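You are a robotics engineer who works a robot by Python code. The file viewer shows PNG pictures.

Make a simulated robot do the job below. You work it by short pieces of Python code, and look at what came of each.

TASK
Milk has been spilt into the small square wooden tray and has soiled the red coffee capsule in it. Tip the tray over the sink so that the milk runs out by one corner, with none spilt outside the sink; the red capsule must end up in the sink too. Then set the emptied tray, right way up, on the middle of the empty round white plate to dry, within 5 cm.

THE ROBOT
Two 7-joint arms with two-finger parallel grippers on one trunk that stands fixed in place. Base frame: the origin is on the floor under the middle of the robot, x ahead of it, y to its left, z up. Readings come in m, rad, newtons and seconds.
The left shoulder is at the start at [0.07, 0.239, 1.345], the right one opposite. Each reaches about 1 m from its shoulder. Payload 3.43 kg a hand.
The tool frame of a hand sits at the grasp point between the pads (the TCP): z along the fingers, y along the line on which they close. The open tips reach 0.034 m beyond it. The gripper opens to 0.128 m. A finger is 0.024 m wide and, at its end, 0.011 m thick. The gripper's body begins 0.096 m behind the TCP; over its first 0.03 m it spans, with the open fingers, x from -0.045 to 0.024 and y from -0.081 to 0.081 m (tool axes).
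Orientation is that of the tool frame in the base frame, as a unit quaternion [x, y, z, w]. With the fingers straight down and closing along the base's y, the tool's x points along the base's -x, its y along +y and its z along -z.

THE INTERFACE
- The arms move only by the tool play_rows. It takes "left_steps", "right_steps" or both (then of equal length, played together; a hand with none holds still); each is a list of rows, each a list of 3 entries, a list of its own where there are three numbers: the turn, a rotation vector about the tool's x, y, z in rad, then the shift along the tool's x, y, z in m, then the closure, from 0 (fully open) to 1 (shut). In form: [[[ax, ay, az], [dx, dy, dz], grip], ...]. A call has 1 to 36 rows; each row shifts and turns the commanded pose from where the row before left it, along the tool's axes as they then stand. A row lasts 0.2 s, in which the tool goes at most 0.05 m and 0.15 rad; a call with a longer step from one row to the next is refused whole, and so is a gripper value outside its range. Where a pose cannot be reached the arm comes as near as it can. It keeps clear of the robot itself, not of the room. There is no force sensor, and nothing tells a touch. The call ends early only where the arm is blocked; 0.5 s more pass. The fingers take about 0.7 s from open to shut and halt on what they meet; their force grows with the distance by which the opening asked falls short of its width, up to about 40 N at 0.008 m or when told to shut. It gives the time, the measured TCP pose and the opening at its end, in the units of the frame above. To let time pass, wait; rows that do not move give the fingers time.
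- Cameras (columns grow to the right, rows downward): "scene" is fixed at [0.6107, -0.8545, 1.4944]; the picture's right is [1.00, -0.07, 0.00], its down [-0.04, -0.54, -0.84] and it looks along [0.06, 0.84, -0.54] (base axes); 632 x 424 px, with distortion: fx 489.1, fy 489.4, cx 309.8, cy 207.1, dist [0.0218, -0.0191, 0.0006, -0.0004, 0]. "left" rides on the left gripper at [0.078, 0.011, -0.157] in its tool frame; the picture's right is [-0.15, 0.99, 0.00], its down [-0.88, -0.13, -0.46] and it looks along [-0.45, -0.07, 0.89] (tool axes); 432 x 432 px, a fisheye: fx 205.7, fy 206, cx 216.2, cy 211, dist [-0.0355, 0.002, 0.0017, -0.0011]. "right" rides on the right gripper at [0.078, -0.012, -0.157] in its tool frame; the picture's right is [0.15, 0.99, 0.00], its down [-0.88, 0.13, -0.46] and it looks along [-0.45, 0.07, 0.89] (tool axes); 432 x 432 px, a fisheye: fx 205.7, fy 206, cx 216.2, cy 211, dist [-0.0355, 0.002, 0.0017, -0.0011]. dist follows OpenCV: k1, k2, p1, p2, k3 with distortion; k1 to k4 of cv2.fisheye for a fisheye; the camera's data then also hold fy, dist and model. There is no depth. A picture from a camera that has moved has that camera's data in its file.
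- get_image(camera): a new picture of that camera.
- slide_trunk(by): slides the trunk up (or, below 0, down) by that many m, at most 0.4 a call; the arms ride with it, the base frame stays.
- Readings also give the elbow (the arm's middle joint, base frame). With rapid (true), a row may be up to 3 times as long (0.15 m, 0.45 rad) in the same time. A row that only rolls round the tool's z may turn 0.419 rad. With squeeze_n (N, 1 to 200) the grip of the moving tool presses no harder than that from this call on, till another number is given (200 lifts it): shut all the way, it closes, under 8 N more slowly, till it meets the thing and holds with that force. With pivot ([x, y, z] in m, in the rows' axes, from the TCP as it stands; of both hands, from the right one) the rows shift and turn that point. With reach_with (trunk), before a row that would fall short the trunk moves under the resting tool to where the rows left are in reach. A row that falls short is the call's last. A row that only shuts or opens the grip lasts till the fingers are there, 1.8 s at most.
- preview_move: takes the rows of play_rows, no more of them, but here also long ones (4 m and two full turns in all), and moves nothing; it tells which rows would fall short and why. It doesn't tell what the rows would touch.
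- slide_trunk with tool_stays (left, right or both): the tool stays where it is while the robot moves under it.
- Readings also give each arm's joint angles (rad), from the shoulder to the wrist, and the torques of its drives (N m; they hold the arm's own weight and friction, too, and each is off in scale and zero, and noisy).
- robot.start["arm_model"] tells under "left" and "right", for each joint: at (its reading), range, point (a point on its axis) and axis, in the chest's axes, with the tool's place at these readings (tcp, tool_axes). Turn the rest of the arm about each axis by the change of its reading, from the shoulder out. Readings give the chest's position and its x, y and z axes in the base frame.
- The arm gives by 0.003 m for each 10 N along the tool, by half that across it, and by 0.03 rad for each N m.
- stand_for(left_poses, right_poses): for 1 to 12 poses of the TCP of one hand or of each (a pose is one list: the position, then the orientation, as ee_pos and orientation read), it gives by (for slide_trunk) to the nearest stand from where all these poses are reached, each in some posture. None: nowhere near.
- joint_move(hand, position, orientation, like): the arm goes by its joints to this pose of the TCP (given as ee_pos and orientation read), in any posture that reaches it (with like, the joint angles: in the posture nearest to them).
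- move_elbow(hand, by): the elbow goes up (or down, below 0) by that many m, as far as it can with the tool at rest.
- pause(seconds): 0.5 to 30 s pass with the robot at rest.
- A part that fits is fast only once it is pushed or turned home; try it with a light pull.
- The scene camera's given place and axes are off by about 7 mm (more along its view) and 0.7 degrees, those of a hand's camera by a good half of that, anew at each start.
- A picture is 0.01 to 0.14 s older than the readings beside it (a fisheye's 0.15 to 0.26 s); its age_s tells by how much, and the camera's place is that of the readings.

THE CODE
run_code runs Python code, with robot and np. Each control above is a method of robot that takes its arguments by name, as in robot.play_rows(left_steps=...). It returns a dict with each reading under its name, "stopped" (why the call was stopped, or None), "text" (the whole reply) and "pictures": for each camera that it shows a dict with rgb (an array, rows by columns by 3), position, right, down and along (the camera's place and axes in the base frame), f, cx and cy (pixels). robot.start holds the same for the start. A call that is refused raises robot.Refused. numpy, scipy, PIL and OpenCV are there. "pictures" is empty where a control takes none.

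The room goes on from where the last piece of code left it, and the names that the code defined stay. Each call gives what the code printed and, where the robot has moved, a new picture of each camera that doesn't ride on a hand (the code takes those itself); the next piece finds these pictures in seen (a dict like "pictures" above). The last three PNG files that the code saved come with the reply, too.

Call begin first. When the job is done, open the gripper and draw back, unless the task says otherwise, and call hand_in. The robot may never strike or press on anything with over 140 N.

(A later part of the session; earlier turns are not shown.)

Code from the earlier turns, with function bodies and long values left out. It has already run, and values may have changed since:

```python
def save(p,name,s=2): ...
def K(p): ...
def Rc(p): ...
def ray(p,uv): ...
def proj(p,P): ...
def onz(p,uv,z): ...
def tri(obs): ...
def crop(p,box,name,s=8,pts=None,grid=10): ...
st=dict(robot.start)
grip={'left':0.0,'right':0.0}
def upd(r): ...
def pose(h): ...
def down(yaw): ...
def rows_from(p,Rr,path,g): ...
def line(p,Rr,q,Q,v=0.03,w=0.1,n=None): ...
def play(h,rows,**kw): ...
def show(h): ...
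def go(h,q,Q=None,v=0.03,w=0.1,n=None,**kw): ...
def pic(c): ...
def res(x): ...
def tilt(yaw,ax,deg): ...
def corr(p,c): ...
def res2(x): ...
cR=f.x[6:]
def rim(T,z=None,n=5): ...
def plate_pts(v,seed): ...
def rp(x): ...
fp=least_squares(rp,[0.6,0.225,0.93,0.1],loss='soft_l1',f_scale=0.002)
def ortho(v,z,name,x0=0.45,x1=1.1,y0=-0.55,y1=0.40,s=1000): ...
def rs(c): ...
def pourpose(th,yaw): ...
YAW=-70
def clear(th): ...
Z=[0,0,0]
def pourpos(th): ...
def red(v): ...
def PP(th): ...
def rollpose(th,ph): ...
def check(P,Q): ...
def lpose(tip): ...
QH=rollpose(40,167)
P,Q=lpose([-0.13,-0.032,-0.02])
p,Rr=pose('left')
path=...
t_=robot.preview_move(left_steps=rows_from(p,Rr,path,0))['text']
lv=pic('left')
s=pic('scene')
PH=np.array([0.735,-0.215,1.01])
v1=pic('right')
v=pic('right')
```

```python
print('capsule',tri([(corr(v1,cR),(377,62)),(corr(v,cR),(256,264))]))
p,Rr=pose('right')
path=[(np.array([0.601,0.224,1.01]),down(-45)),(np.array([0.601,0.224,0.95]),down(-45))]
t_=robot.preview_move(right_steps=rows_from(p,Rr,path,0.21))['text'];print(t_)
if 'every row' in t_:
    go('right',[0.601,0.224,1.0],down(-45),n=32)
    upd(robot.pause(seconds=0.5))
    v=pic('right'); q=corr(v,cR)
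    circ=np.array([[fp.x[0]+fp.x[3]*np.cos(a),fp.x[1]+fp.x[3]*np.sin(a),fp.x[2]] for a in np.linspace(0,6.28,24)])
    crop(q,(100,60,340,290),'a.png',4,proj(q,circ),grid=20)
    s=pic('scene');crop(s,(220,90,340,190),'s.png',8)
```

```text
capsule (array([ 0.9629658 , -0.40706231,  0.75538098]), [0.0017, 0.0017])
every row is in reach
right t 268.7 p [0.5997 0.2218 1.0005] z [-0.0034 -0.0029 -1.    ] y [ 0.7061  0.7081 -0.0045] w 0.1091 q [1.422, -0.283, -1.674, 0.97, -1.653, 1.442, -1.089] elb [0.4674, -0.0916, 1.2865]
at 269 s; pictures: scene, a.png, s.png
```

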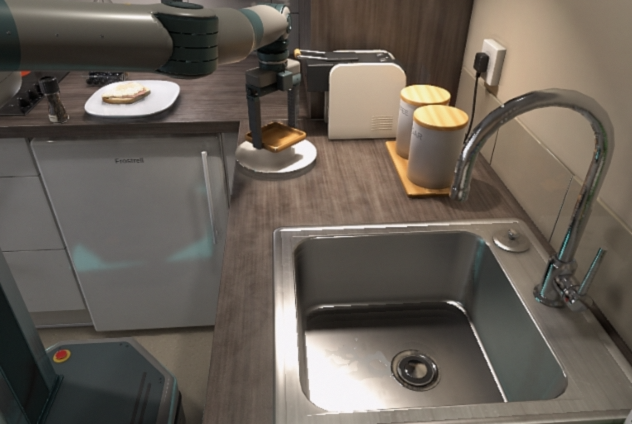

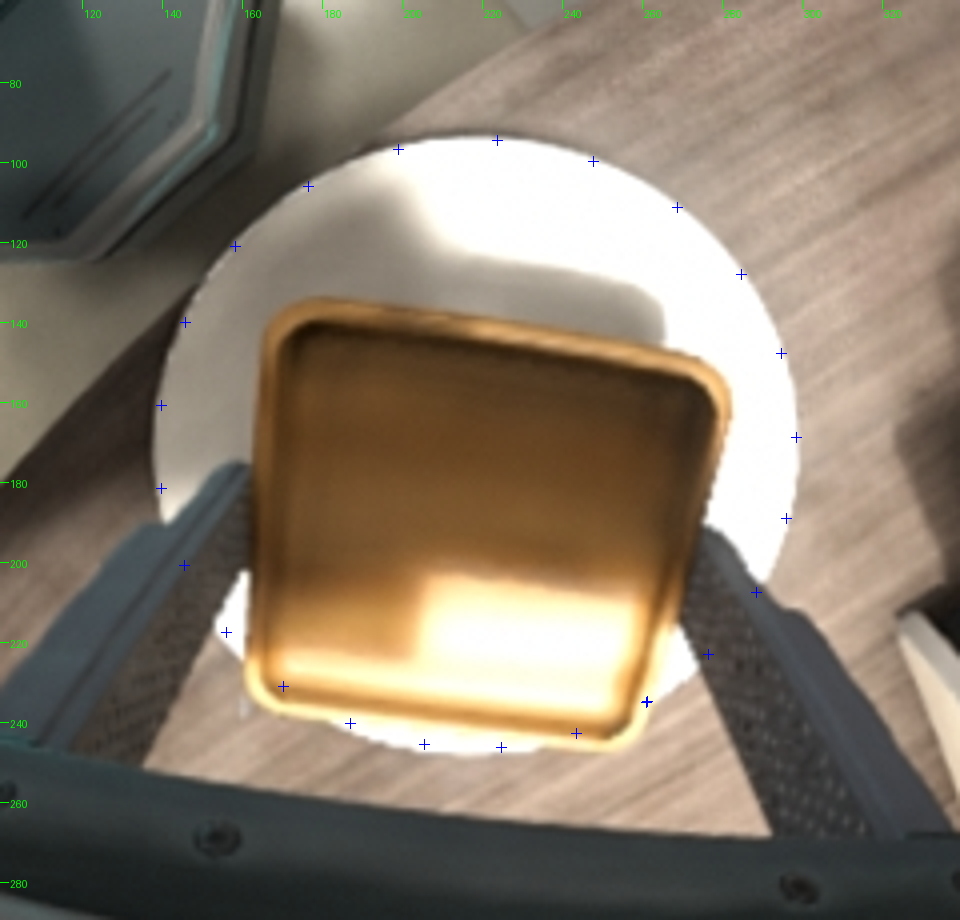

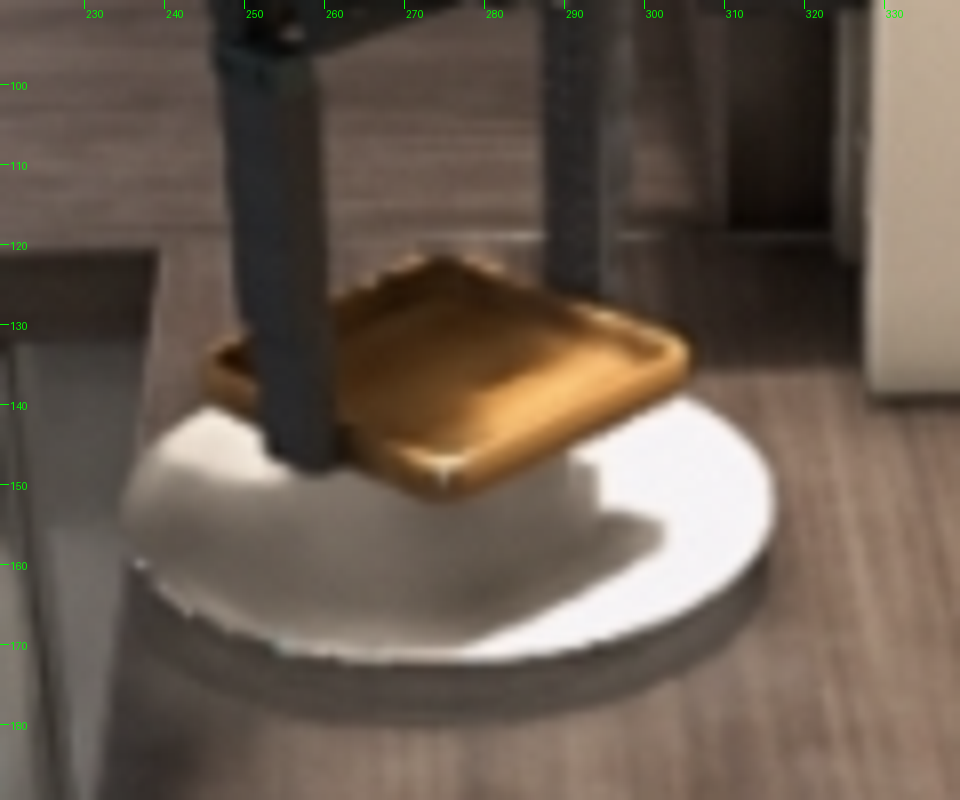

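```python
go('right',[0.601,0.223,0.969],down(-45),n=10)
z0=pose('right')[0][2]; tq=[]
for i in range(1,18):
    play('right',[[Z,[0,0,0.00075],0.21]]*2+[[Z,Z,0.21]])
    p=pose('right')[0]; lag=p[2]-(z0-0.0015*i); tq.append(st['right_joint torques'][0]); print(i,p,round(lag,4),st['right_joint torques'])
    if i>2 and (lag>0.002 or tq[-1]<np.mean(tq[:2])-1.6): break
v=pic('right');crop(v,(100,60,340,290),'a.png',4,grid=20)
s=pic('scene');crop(s,(220,90,340,190),'s.png',8)
```

```text
right t 271.8 p [0.6016 0.2244 0.969 ] z [ 0.0034  0.0029 -1.    ] y [0.7061 0.7081 0.0045] w 0.1091 q [1.377, -0.297, -1.702, 0.932, -1.681, 1.396, -1.107] elb [0.4597, -0.0823, 1.2694]
1 [0.6025 0.2236 0.9675] 0.0 [28.9, -3.68, 7.72, 1.18, -0.14, 0.12, -0.08]
2 [0.6018 0.2259 0.9657] -0.0003 [28.98, -3.67, 7.66, 1.28, -0.21, 0.1, -0.01]
3 [0.6023 0.2239 0.9637] -0.0008 [28.98, -2.79, 7.8, 1.29, -0.17, 0.12, -0.07]
4 [0.6009 0.224  0.9621] -0.0009 [29.11, -3.67, 7.71, 1.02, -0.21, 0.11, -0.04]
5 [0.6023 0.2247 0.9603] -0.0012 [28.99, -3.69, 7.61, 1.49, -0.2, 0.11, 0.0]
6 [0.6042 0.2235 0.9592] -0.0008 [28.9, -3.28, 7.57, 1.22, -0.16, 0.14, -0.03]
7 [0.6029 0.2242 0.9574] -0.0011 [29.2, -3.2, 7.61, 1.13, -0.13, 0.11, -0.09]
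8 [0.6026 0.2243 0.9572] 0.0002 [27.29, -2.89, 7.07, 1.47, 0.09, 0.19, -0.14]
at 278 s; pictures: scene, a.png, s.png
```

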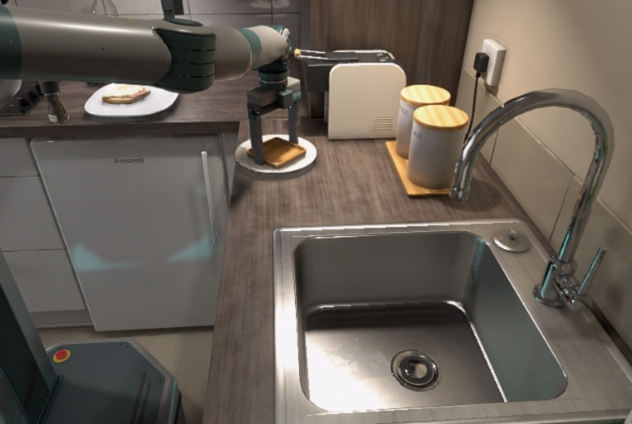

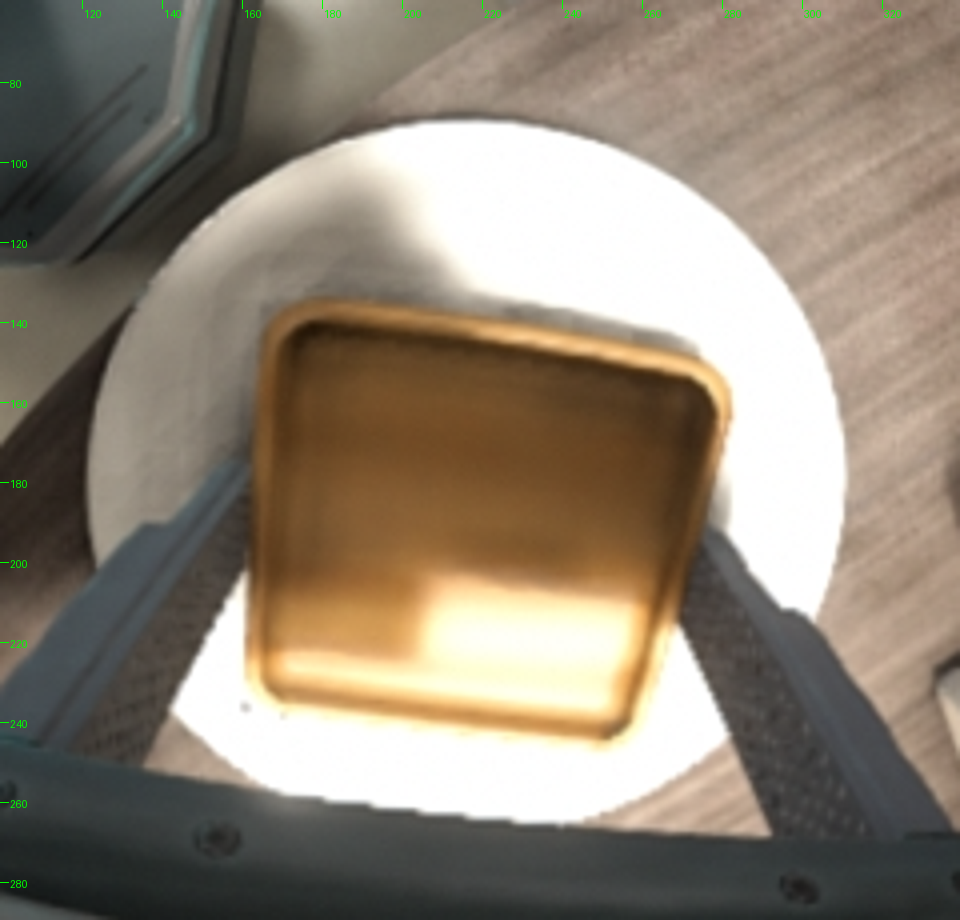

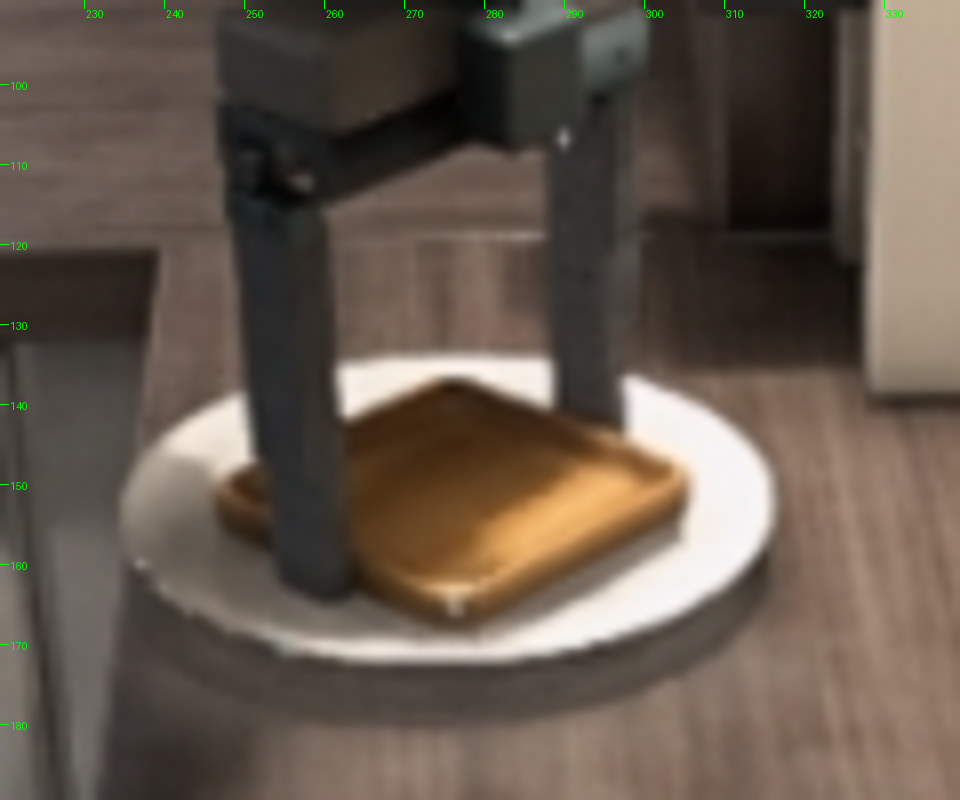

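```python
play('right',[[Z,[0,0,-0.001],0.21],[Z,Z,0.21]])
for g in (0.16,0.12,0.07):
    play('right',[[Z,Z,g]]); print(st['right_gripper_width'],st['right_ee_pos'])
upd(robot.pause(seconds=0.7))
play('right',[[Z,[0,0,-0.002],0.07]]*3+[[Z,[0,0,-0.003],0.0]]*6)
grip['right']=0.0
go('right',[0.60,0.22,1.06],down(-45),v=0.02)
upd(robot.pause(seconds=1.0))
v=pic('right'); vf=v; q=corr(v,cR); crop(q,(120,70,320,270),'a.png',5,proj(q,np.r_[circ,[[fp.x[0],fp.x[1],0.935]]]),grid=20)
s=pic('scene');crop(s,(220,90,340,190),'s.png',8)
```

```text
0.1096 [0.6026, 0.2238, 0.9572]
0.113 [0.6035, 0.2247, 0.9563]
0.1188 [0.6037, 0.2252, 0.956]
right t 285.0 p [0.6001 0.2202 1.062 ] z [ 5.0e-04  6.3e-03 -1.0e+00] y [0.7106 0.7036 0.0048] w 0.128 q [1.511, -0.253, -1.625, 1.052, -1.606, 1.497, -1.044] elb [0.4745, -0.1015, 1.3228]
at 286 s; pictures: scene, a.png, s.png
```

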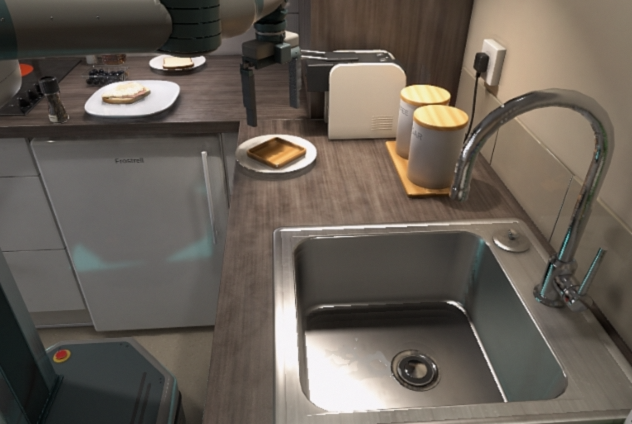

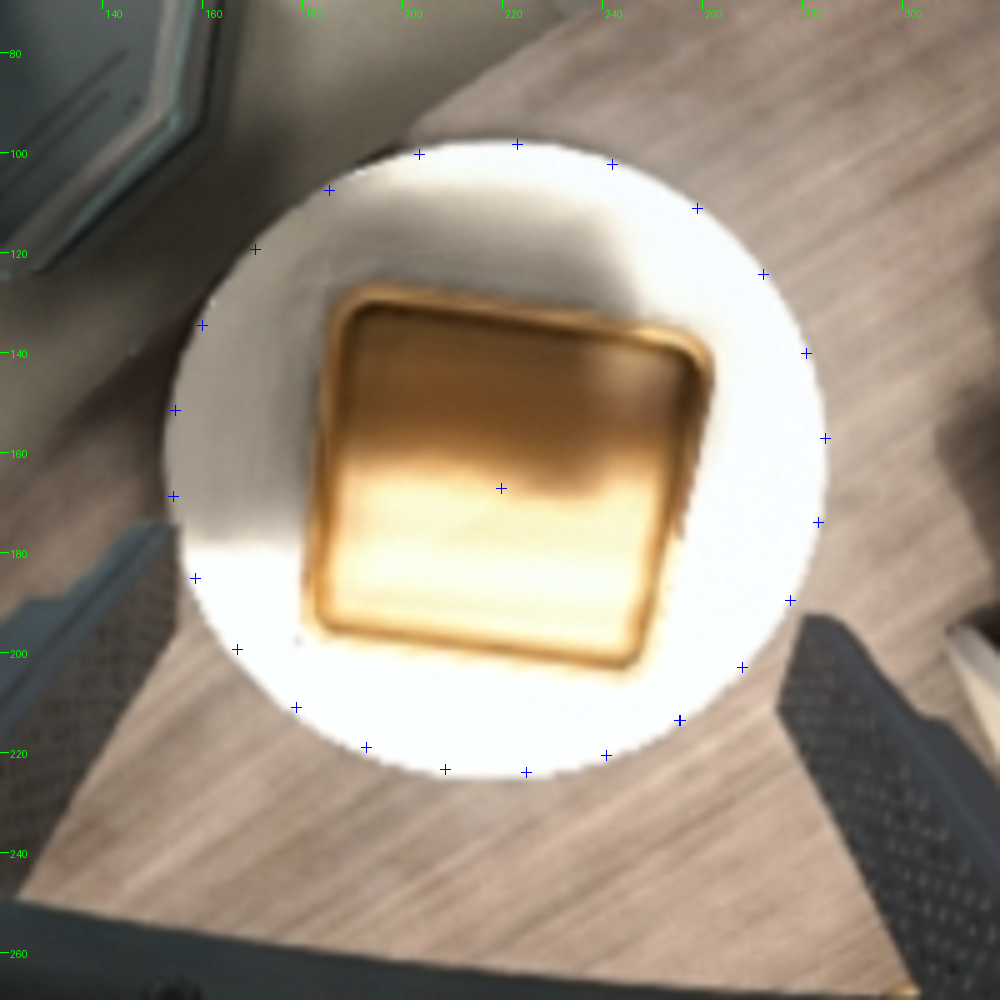

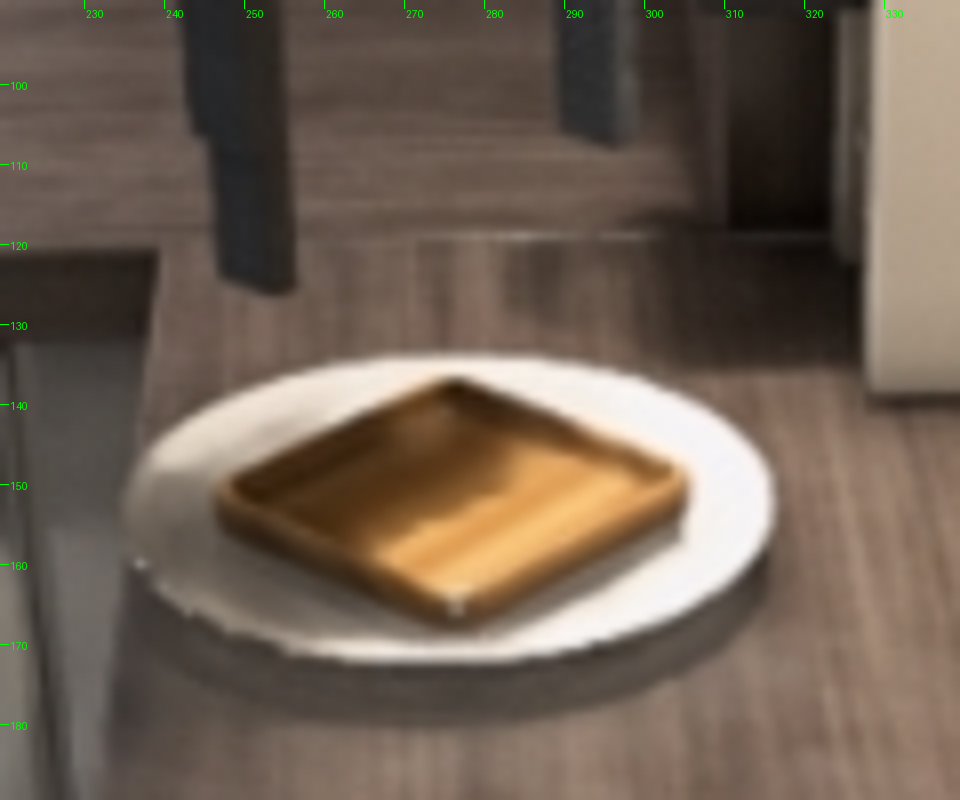

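```python
q=corr(vf,cR)
cs=np.array([onz(q,(120+X/5-.5,70+Y/5-.5),0.935) for X,Y in((342,292),(705,342),(640,675),(310,630))]); print('tray centre',cs.mean(0),'plate',fp.x[:2])
go('right',[0.62,-0.05,1.16],down(-20))
go('right',[0.68,-0.27,1.18],down(0))
upd(robot.pause(seconds=1.0)); v=pic('right'); save(v,'a.png')
go('right',[0.50,-0.28,1.19],down(0))
upd(robot.pause(seconds=1.0)); v=pic('right'); save(v,'b.png')
s=pic('scene');save(s,'s.png')
```

```text
tray centre [0.60144617 0.22342438 0.935     ] plate [0.60141805 0.22392323]
right t 289.7 p [ 0.622  -0.0502  1.1594] z [-0.0013  0.0043 -1.    ] y [0.3389 0.9408 0.0036] w 0.128 q [1.641, 0.367, -1.543, 1.616, -1.503, 1.616, -1.541] elb [0.4819, -0.3613, 1.3789]
right t 292.9 p [ 0.6782 -0.2697  1.1822] z [-0.    -0.004 -1.   ] y [ 0.002  1.    -0.004] w 0.128 q [1.66, 0.696, -1.527, 1.497, -1.515, 1.677, -2.334] elb [0.4168, -0.4912, 1.3846]
right t 297.2 p [ 0.4997 -0.2821  1.1882] z [ 0.  0. -1.] y [-0.002  1.     0.   ] w 0.128 q [1.672, 0.977, -1.482, 2.133, -1.433, 1.684, -1.977] elb [0.3324, -0.5772, 1.3843]
at 298 s; pictures: scene, a.png, b.png, s.png
```

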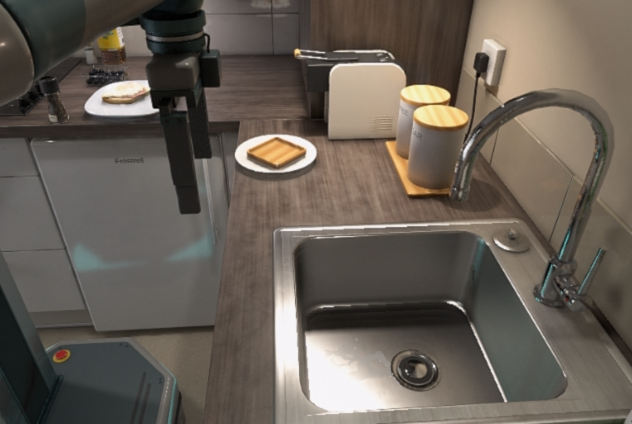

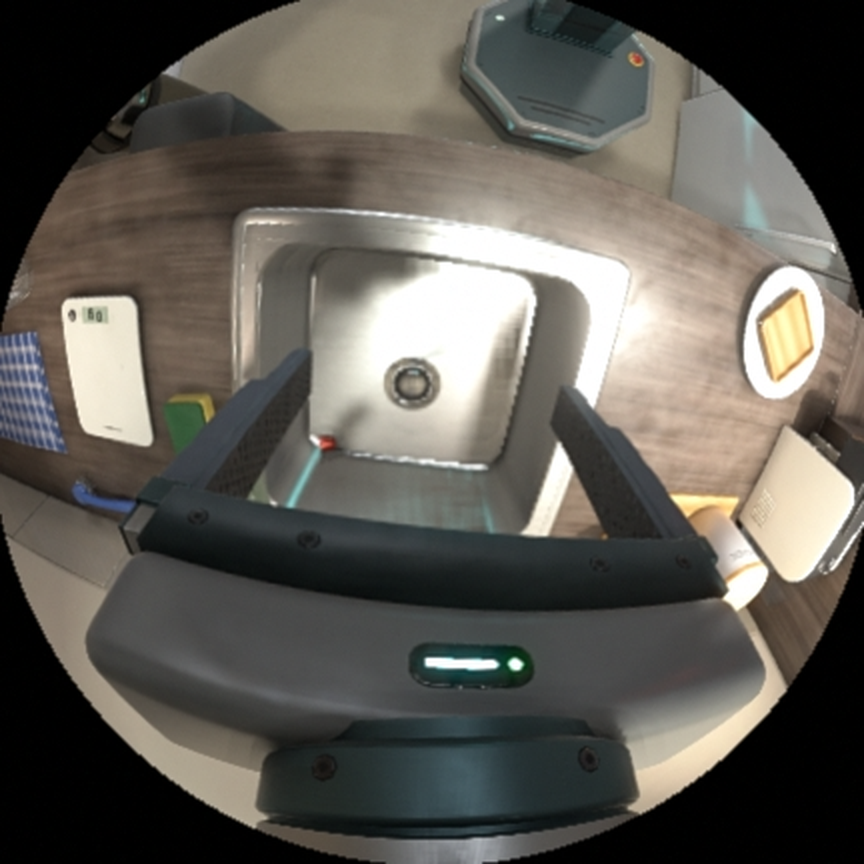

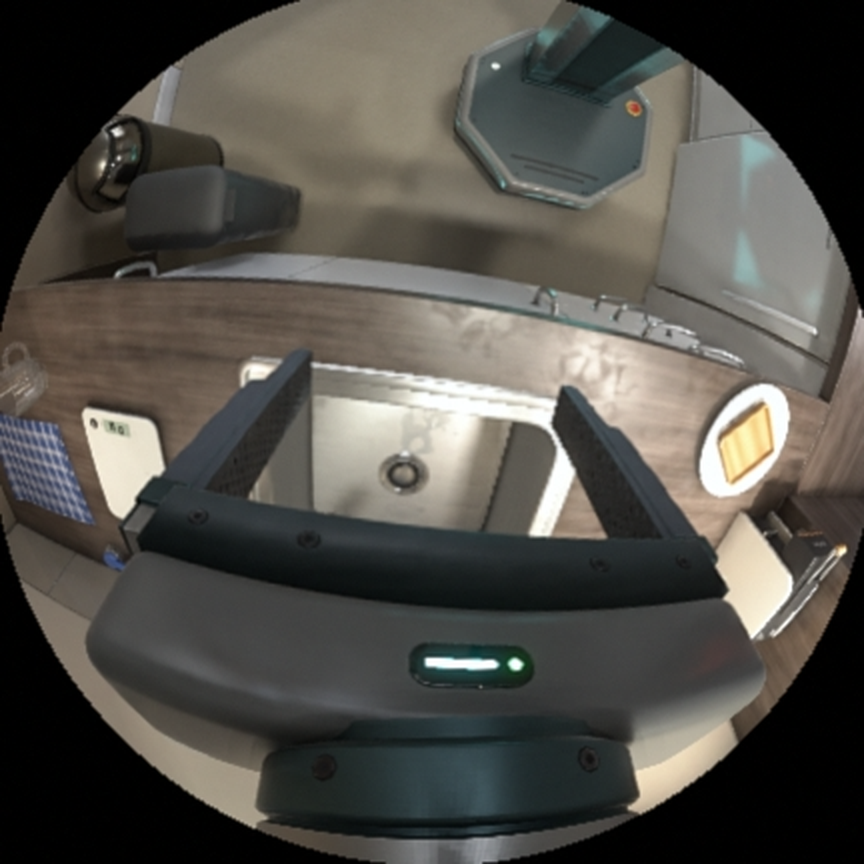

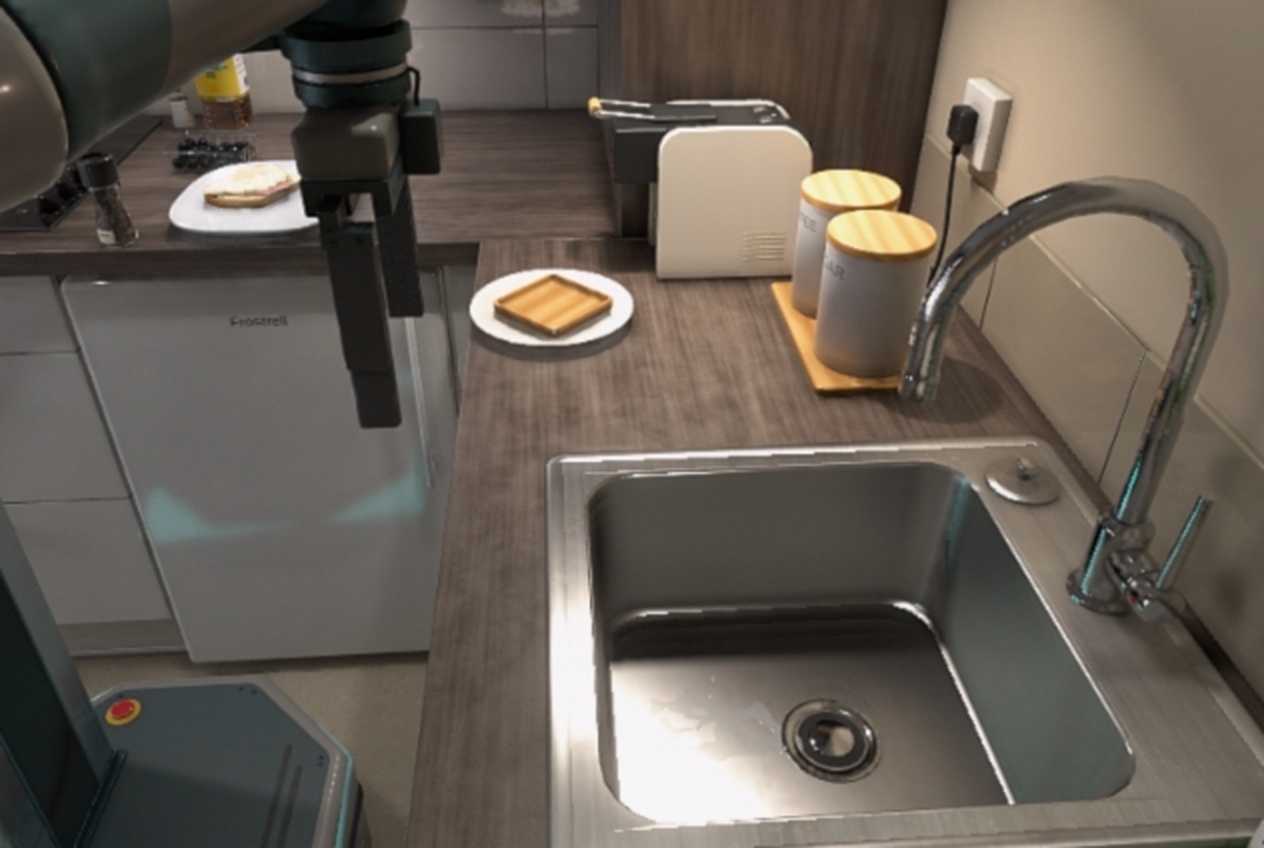

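Request:
hand_in()

```text
Handed in.
```

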